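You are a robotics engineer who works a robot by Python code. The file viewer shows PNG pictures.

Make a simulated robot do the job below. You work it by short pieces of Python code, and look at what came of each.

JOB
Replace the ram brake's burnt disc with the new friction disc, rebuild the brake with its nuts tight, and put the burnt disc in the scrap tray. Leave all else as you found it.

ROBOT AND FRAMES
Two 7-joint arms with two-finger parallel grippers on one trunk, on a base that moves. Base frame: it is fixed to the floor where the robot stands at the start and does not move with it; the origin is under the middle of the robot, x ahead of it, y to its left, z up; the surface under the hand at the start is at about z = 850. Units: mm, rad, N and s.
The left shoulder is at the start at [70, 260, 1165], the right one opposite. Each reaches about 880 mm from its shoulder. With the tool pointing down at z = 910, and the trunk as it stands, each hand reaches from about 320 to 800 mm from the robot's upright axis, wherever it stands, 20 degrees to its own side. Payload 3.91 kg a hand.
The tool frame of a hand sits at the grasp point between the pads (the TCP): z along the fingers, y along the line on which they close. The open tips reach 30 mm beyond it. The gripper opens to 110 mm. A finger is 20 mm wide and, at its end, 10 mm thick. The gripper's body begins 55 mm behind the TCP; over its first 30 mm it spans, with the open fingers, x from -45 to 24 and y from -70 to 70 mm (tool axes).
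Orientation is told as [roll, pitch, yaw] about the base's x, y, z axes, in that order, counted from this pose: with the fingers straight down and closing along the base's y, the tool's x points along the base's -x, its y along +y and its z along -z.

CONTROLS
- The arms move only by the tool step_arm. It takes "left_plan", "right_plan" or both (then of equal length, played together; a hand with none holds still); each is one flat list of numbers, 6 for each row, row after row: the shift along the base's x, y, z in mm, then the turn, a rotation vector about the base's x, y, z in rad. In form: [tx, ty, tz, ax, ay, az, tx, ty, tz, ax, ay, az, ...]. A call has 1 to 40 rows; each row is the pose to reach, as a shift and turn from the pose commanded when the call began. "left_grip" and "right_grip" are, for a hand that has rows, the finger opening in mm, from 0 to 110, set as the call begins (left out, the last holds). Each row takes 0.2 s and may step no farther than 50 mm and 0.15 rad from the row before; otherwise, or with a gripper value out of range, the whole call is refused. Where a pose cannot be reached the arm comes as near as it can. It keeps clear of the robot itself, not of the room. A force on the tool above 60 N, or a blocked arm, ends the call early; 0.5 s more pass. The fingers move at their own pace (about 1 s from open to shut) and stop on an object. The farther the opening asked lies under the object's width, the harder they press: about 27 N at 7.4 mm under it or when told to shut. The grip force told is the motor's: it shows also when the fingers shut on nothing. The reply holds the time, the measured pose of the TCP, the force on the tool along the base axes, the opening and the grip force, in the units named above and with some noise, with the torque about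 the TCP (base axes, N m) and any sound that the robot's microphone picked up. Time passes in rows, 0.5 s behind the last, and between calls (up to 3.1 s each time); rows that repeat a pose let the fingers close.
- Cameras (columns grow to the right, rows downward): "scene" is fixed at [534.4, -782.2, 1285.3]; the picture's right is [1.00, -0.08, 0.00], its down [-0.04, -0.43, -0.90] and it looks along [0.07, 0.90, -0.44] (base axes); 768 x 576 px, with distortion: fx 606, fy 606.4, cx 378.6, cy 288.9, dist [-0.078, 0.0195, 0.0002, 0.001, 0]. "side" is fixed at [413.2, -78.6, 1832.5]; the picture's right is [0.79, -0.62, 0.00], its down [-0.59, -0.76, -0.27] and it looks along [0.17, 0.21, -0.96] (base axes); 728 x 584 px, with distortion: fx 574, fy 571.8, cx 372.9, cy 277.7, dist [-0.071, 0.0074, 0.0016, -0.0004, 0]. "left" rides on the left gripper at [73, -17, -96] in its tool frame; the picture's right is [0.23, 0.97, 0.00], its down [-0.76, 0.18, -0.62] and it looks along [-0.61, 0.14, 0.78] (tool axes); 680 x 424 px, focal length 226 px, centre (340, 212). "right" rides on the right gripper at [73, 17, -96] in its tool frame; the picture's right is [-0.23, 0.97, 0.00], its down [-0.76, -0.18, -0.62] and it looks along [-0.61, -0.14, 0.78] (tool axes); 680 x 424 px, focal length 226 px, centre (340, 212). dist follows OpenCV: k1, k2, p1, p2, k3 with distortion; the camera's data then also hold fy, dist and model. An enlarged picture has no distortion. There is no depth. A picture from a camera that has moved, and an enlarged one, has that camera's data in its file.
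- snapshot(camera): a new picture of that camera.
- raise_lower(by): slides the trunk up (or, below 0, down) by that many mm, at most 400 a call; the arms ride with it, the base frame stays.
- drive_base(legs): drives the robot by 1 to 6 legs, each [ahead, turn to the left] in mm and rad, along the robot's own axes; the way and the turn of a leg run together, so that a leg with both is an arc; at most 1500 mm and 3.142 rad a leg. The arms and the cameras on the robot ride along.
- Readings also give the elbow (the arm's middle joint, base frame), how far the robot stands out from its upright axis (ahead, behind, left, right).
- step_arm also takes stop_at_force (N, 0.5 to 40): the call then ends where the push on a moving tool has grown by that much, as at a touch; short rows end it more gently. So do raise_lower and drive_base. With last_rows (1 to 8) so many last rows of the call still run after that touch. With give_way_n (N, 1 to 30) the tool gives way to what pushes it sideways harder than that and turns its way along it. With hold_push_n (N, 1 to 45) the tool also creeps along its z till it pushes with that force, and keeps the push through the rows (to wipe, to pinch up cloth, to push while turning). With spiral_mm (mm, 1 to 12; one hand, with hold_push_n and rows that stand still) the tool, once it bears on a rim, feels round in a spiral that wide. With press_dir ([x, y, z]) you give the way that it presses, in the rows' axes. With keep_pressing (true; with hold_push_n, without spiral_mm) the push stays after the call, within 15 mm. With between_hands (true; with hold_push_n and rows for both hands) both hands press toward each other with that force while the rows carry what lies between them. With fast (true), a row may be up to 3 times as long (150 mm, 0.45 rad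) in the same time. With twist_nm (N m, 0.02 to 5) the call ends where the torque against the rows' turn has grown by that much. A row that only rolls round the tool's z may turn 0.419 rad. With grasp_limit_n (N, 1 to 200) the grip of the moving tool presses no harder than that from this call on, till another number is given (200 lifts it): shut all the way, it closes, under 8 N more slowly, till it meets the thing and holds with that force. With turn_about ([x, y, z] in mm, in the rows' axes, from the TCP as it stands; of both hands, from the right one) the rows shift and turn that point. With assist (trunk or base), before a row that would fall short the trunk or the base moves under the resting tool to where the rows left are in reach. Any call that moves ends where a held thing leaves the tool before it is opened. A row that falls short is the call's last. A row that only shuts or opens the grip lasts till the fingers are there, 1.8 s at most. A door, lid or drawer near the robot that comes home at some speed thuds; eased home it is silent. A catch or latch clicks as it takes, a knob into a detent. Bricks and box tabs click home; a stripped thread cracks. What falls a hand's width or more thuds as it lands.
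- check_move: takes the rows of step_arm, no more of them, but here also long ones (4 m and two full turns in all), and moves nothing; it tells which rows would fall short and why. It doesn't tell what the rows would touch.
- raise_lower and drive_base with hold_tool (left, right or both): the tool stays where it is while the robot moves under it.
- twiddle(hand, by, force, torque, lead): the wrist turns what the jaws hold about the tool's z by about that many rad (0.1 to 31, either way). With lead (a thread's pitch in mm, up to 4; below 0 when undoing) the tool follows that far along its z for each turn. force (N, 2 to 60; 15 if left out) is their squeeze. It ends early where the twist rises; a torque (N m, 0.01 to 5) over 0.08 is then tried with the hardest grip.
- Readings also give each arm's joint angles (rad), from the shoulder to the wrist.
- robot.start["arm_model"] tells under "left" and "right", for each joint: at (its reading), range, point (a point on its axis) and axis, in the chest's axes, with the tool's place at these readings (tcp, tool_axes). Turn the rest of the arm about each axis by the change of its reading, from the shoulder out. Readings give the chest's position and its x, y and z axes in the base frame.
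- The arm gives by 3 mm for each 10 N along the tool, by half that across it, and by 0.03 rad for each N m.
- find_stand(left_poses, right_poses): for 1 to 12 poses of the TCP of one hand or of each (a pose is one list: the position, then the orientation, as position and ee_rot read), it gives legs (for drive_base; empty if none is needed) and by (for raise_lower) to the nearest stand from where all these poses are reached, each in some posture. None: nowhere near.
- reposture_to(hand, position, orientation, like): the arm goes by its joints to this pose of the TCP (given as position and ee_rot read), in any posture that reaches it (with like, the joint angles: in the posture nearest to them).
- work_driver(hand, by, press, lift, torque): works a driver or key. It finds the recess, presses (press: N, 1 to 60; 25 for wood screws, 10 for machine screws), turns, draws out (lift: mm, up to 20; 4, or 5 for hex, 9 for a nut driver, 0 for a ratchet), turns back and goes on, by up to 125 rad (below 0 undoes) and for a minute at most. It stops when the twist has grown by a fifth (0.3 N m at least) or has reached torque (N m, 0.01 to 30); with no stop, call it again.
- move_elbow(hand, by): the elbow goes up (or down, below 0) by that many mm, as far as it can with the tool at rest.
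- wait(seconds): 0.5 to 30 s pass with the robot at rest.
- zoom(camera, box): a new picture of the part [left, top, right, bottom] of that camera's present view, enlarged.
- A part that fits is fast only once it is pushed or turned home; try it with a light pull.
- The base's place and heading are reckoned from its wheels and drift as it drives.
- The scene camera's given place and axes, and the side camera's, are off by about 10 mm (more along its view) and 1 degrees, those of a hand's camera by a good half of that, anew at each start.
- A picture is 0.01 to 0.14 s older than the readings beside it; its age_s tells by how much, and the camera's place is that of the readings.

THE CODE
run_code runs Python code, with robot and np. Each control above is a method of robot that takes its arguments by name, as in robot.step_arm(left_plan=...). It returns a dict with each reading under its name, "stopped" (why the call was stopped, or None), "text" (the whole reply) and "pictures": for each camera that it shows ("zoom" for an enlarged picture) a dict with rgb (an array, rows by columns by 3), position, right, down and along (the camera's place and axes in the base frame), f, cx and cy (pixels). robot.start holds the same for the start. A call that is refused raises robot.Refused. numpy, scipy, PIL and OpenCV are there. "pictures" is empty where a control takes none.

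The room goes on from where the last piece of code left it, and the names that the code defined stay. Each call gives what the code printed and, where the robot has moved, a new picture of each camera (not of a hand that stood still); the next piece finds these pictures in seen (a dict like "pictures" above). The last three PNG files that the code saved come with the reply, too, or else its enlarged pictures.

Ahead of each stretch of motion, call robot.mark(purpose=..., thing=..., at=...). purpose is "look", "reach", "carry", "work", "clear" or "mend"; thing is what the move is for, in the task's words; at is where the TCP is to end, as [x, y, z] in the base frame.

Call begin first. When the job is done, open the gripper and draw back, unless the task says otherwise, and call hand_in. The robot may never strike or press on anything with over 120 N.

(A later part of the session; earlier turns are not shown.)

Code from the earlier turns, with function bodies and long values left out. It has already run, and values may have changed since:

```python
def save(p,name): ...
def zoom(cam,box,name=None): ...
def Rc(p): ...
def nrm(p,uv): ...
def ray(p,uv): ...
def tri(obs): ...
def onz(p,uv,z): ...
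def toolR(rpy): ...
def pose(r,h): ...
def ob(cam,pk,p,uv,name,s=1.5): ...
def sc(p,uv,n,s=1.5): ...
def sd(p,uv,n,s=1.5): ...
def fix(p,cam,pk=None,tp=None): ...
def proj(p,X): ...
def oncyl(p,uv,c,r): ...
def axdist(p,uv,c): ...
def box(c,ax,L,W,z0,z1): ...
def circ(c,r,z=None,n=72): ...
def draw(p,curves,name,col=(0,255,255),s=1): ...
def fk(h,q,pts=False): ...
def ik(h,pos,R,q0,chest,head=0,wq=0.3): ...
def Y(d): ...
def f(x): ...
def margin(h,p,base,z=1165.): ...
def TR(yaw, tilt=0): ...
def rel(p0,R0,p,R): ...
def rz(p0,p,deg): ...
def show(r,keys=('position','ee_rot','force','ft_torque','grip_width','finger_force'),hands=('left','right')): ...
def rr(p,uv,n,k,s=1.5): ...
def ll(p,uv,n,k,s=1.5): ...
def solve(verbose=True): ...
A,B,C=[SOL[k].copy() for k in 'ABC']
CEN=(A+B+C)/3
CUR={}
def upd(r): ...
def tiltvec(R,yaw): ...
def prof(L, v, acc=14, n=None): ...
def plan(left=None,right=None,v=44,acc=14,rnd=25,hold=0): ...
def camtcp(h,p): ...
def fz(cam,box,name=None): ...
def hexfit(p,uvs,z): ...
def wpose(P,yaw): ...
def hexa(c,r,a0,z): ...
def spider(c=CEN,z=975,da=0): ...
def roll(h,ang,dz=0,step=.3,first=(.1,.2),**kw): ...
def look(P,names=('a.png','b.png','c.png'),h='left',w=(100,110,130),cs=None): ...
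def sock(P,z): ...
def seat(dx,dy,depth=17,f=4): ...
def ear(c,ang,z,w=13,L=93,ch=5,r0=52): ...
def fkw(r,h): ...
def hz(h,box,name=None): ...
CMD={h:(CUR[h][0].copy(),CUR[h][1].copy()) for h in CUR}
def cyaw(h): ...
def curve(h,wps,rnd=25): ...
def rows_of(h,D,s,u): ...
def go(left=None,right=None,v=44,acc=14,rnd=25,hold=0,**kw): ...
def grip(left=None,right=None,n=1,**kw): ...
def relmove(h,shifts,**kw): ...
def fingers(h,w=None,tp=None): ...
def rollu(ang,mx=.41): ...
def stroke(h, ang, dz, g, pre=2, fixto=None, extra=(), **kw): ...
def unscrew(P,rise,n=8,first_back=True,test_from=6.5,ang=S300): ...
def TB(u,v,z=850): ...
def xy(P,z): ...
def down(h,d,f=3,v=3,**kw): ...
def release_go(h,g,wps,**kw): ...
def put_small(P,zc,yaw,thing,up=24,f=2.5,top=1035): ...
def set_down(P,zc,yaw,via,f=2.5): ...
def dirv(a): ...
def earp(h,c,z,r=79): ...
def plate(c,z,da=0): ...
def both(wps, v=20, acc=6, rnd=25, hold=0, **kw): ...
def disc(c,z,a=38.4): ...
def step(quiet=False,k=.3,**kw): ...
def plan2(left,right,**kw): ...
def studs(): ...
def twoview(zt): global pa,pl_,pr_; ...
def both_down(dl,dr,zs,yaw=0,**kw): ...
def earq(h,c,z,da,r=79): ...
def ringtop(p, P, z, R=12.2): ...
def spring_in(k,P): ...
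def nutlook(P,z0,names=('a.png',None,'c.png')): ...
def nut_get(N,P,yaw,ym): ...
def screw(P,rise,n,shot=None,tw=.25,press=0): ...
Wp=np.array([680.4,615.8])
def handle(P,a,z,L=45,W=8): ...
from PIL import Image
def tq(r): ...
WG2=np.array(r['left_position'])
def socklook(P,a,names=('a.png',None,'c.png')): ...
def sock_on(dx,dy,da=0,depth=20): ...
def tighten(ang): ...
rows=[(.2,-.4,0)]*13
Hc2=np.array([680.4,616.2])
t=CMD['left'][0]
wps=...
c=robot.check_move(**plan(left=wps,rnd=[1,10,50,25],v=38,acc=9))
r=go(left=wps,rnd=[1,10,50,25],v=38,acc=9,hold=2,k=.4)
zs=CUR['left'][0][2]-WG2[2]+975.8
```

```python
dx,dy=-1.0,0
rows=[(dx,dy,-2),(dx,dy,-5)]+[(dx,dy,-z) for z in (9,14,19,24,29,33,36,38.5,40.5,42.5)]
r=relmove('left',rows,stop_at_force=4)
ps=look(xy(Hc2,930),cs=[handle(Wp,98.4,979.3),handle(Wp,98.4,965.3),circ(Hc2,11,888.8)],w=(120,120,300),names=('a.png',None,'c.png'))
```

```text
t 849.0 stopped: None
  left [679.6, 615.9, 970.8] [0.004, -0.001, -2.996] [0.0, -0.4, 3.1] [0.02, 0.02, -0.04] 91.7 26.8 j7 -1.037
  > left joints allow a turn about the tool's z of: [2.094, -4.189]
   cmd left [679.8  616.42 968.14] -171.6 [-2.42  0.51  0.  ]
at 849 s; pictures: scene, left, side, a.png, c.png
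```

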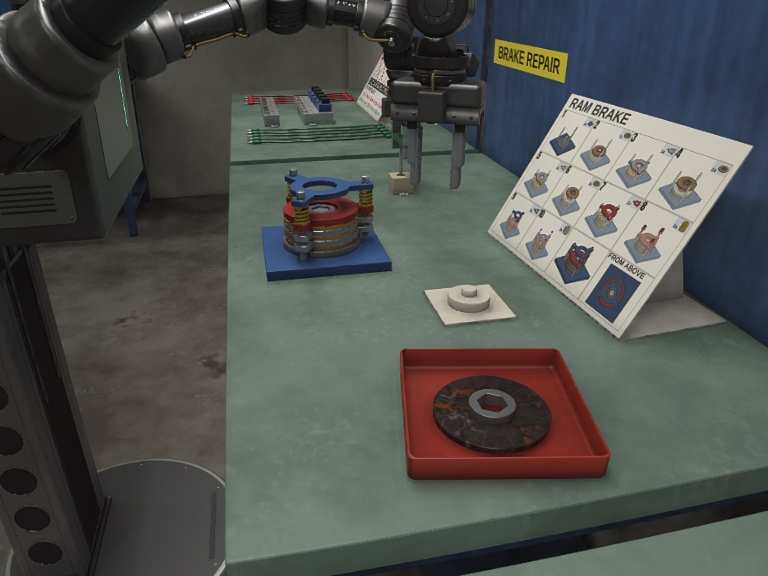

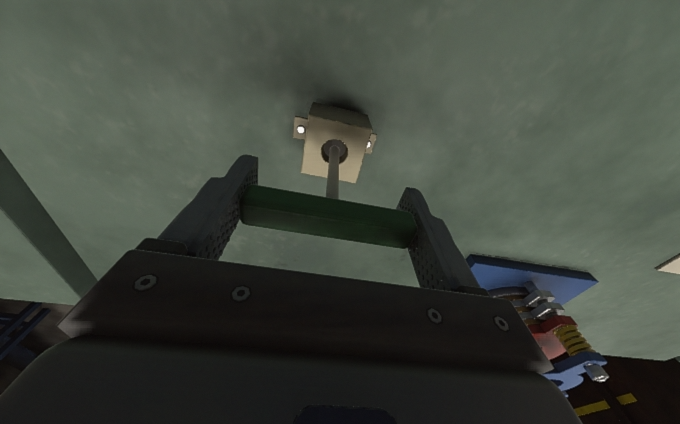

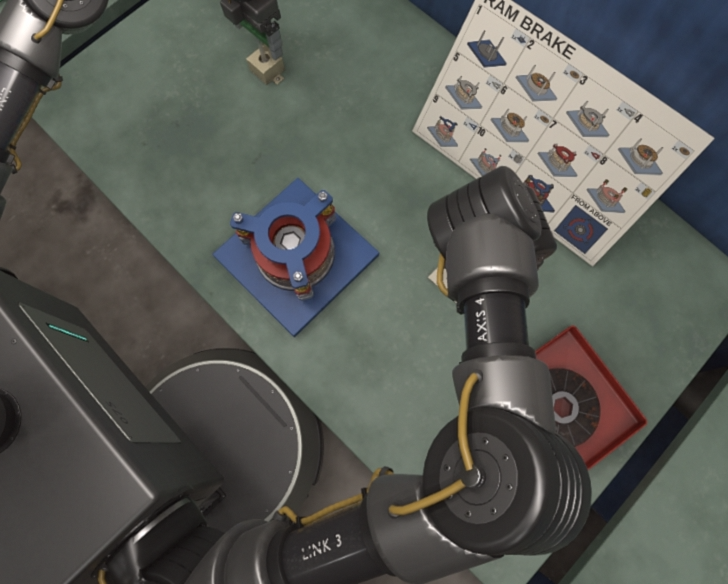

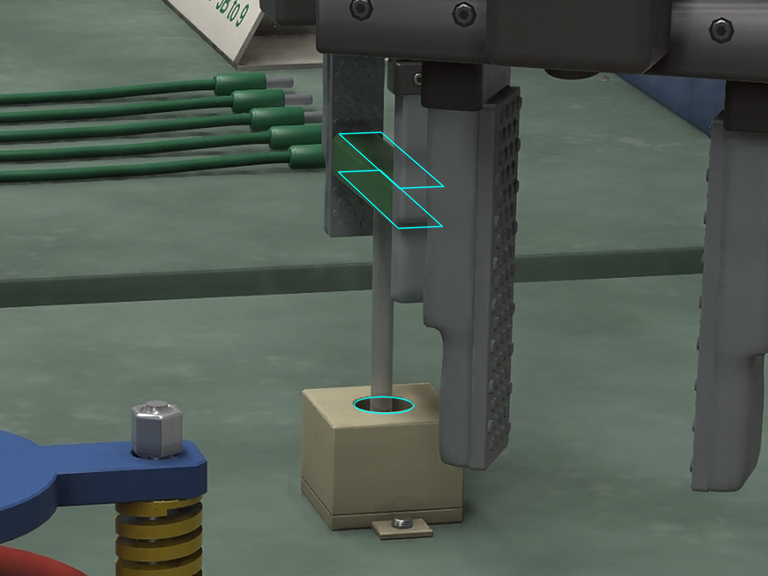

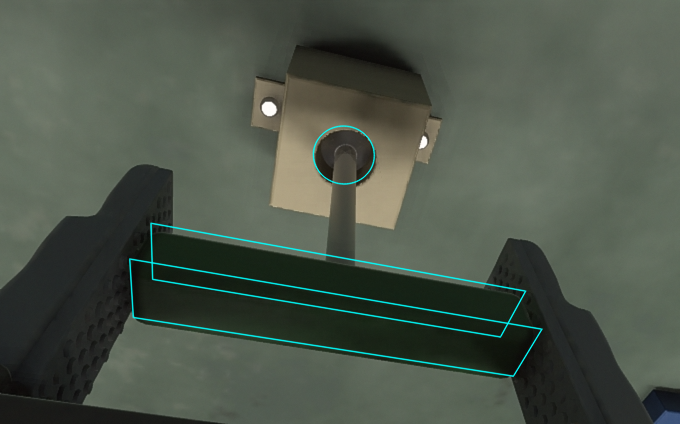

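```python
t=CMD['left'][0]
wps=[(xy(t,1035),-171.6),((570,570,1085),-171.6)]
c=robot.check_move(**plan(left=wps,rnd=[18],v=36,acc=10));print(c['text'])
assert 'every row is in reach' in c['text']
robot.mark(purpose='clear',thing='T-wrench',at=[570,570,1085])
r=release_go('left',110,wps,rnd=[18],v=36,acc=10)
pa,pb,pc=look(xy(CEN,930),cs=[],w=(170,190,300),names=('a.png','b.png',None))
pw=look(xy(Hc2,930),cs=[handle(Wp,98.4,979.3),circ(Hc2,11,888.8)],w=(120,130,300),names=(None,'c.png',None))
```

```text
every row is in reach
t 852.0 stopped: None
  left [569.9, 571.1, 1086.9] [0.002, 0.0, -2.997] [0.3, 0.3, 0.9] [0.0, 0.05, 0.0] 109.6 0.1 j7 -0.712
  > left joints allow a turn about the tool's z of: [2.269, -3.665]
   cmd left [ 569.97  570.33 1085.57] -171.6 [-0.59 -0.09  0.  ]
at 852 s; pictures: scene, left, side, a.png, b.png, c.png
```

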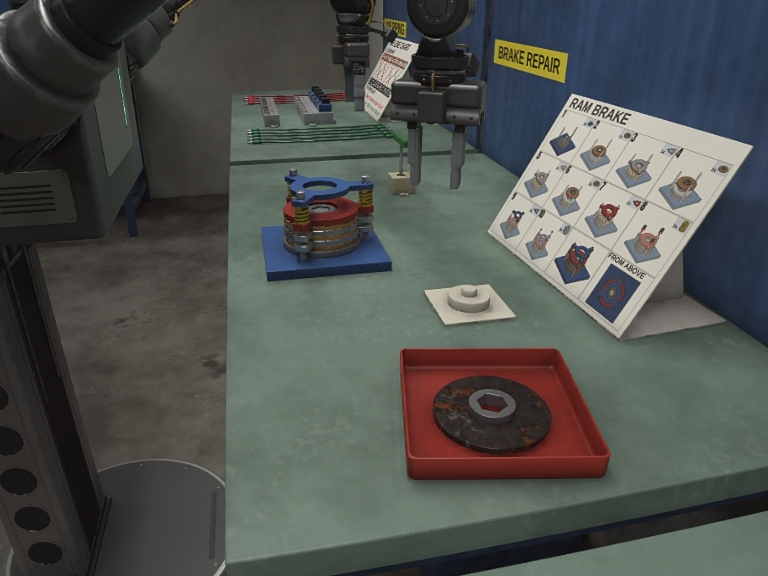

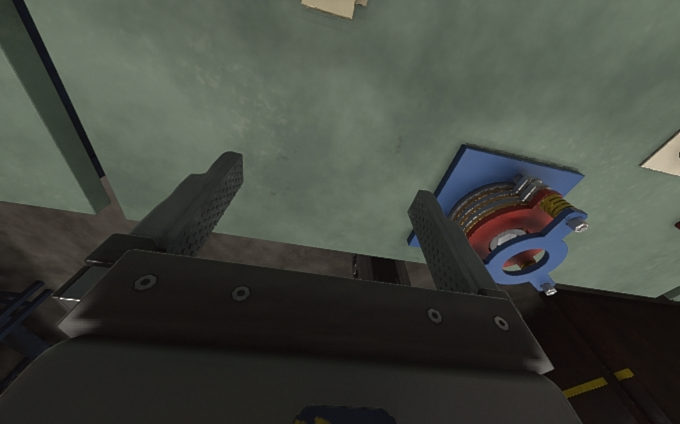

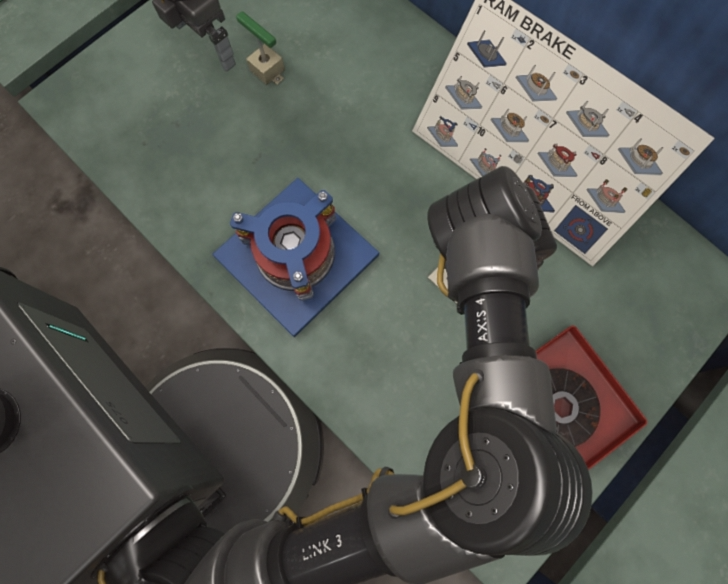

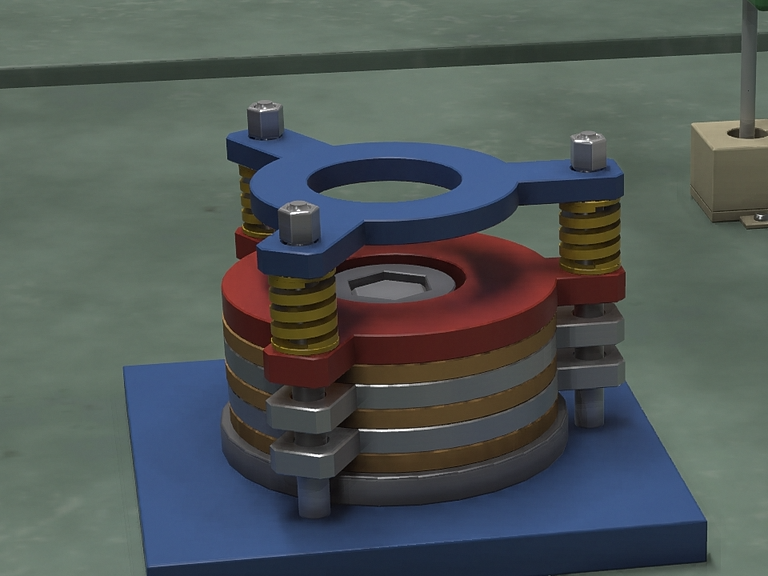

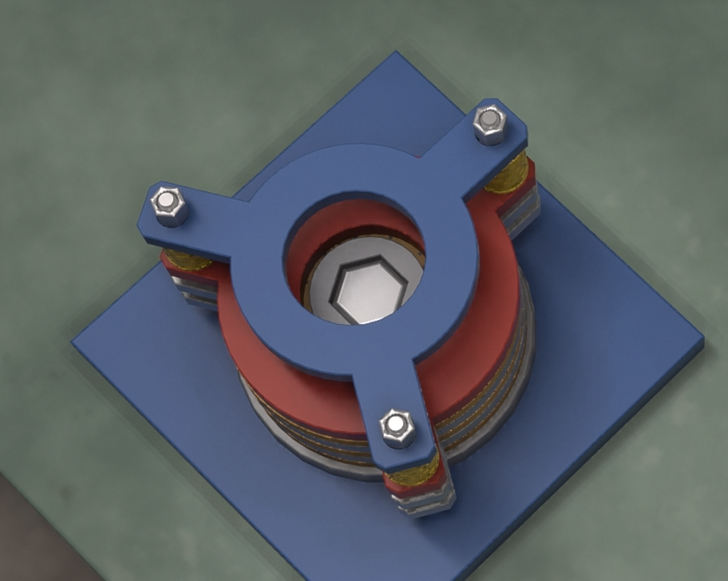

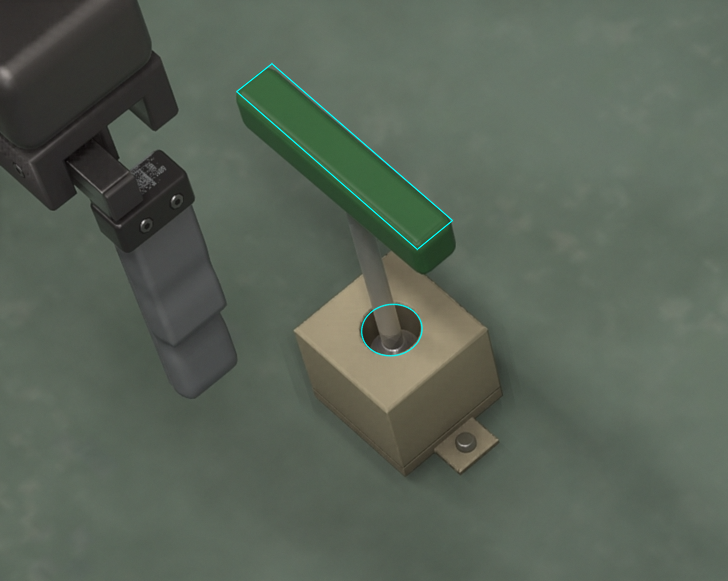

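```python
a=robot.start['pictures']['scene']['rgb'];b=robot.snapshot(camera='scene')['pictures']['scene']['rgb']
Image.fromarray(np.hstack([a,b])).save('a.png')
cr=lambda x:np.array(Image.fromarray(x[160:290,250:420]).resize((765,585),Image.LANCZOS))
Image.fromarray(np.hstack([cr(a),cr(b)])).save('b.png')
```

```text
at 852 s; pictures: a.png, b.png
```

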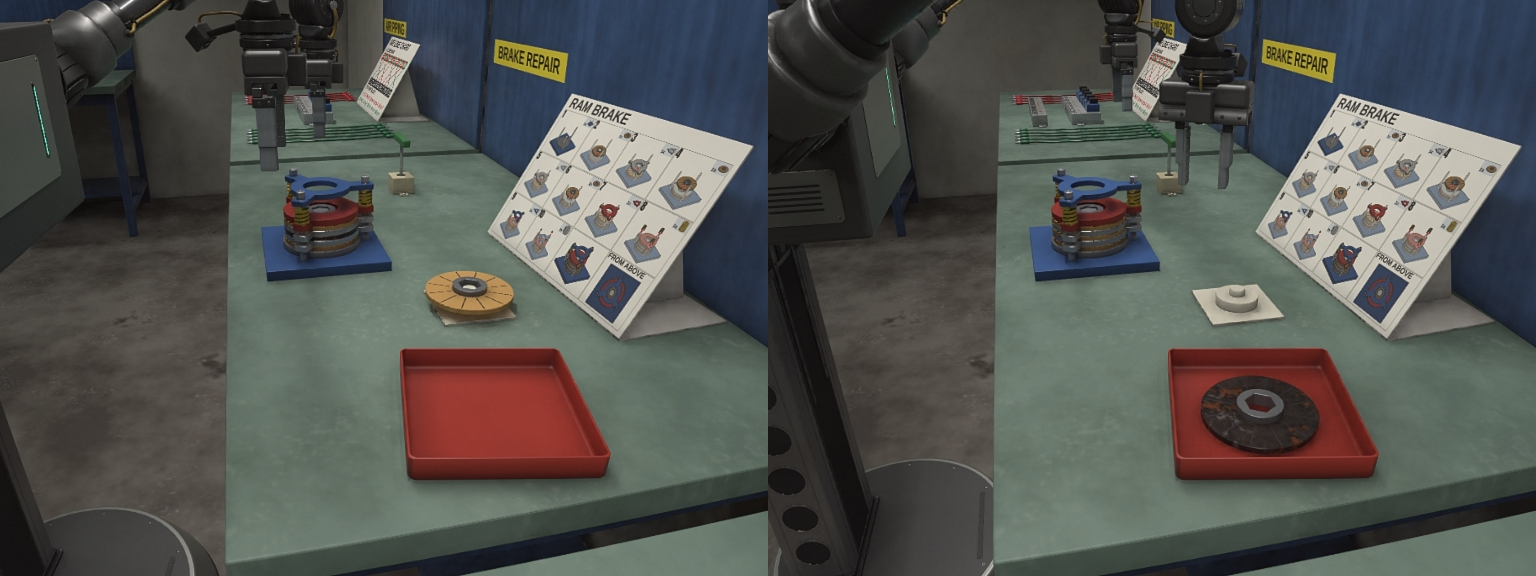

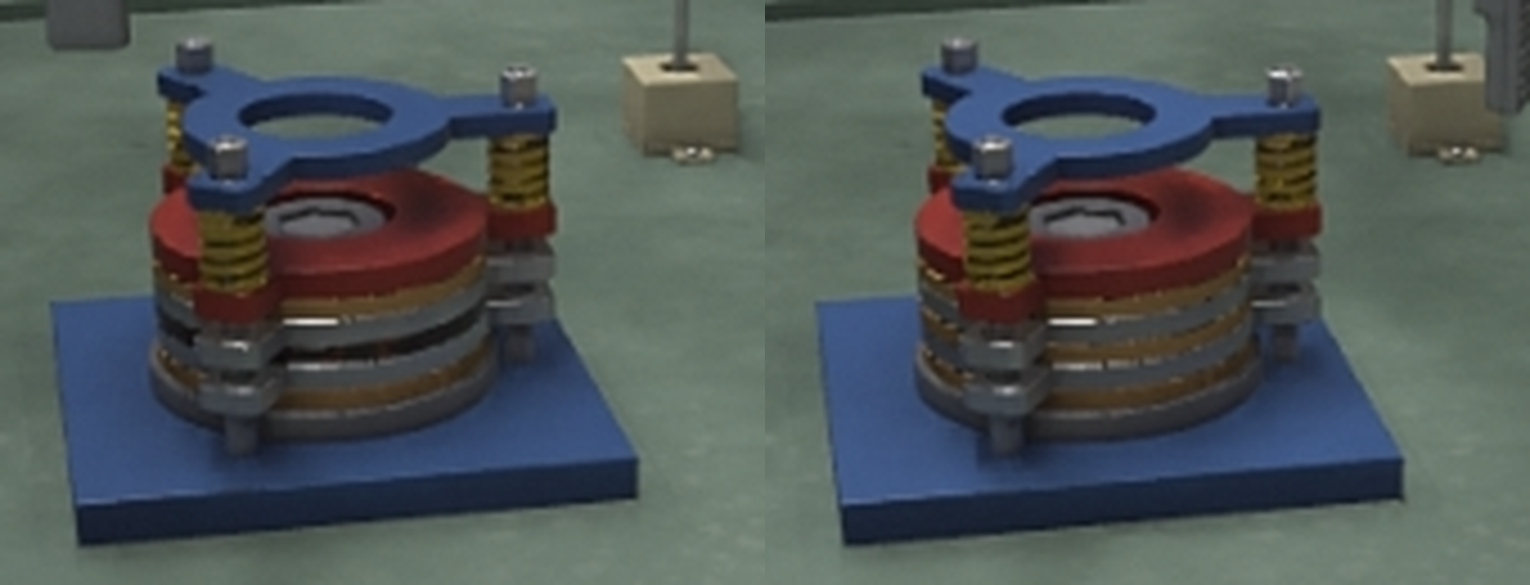

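Request:
hand_in()

```text
Handed in.
```

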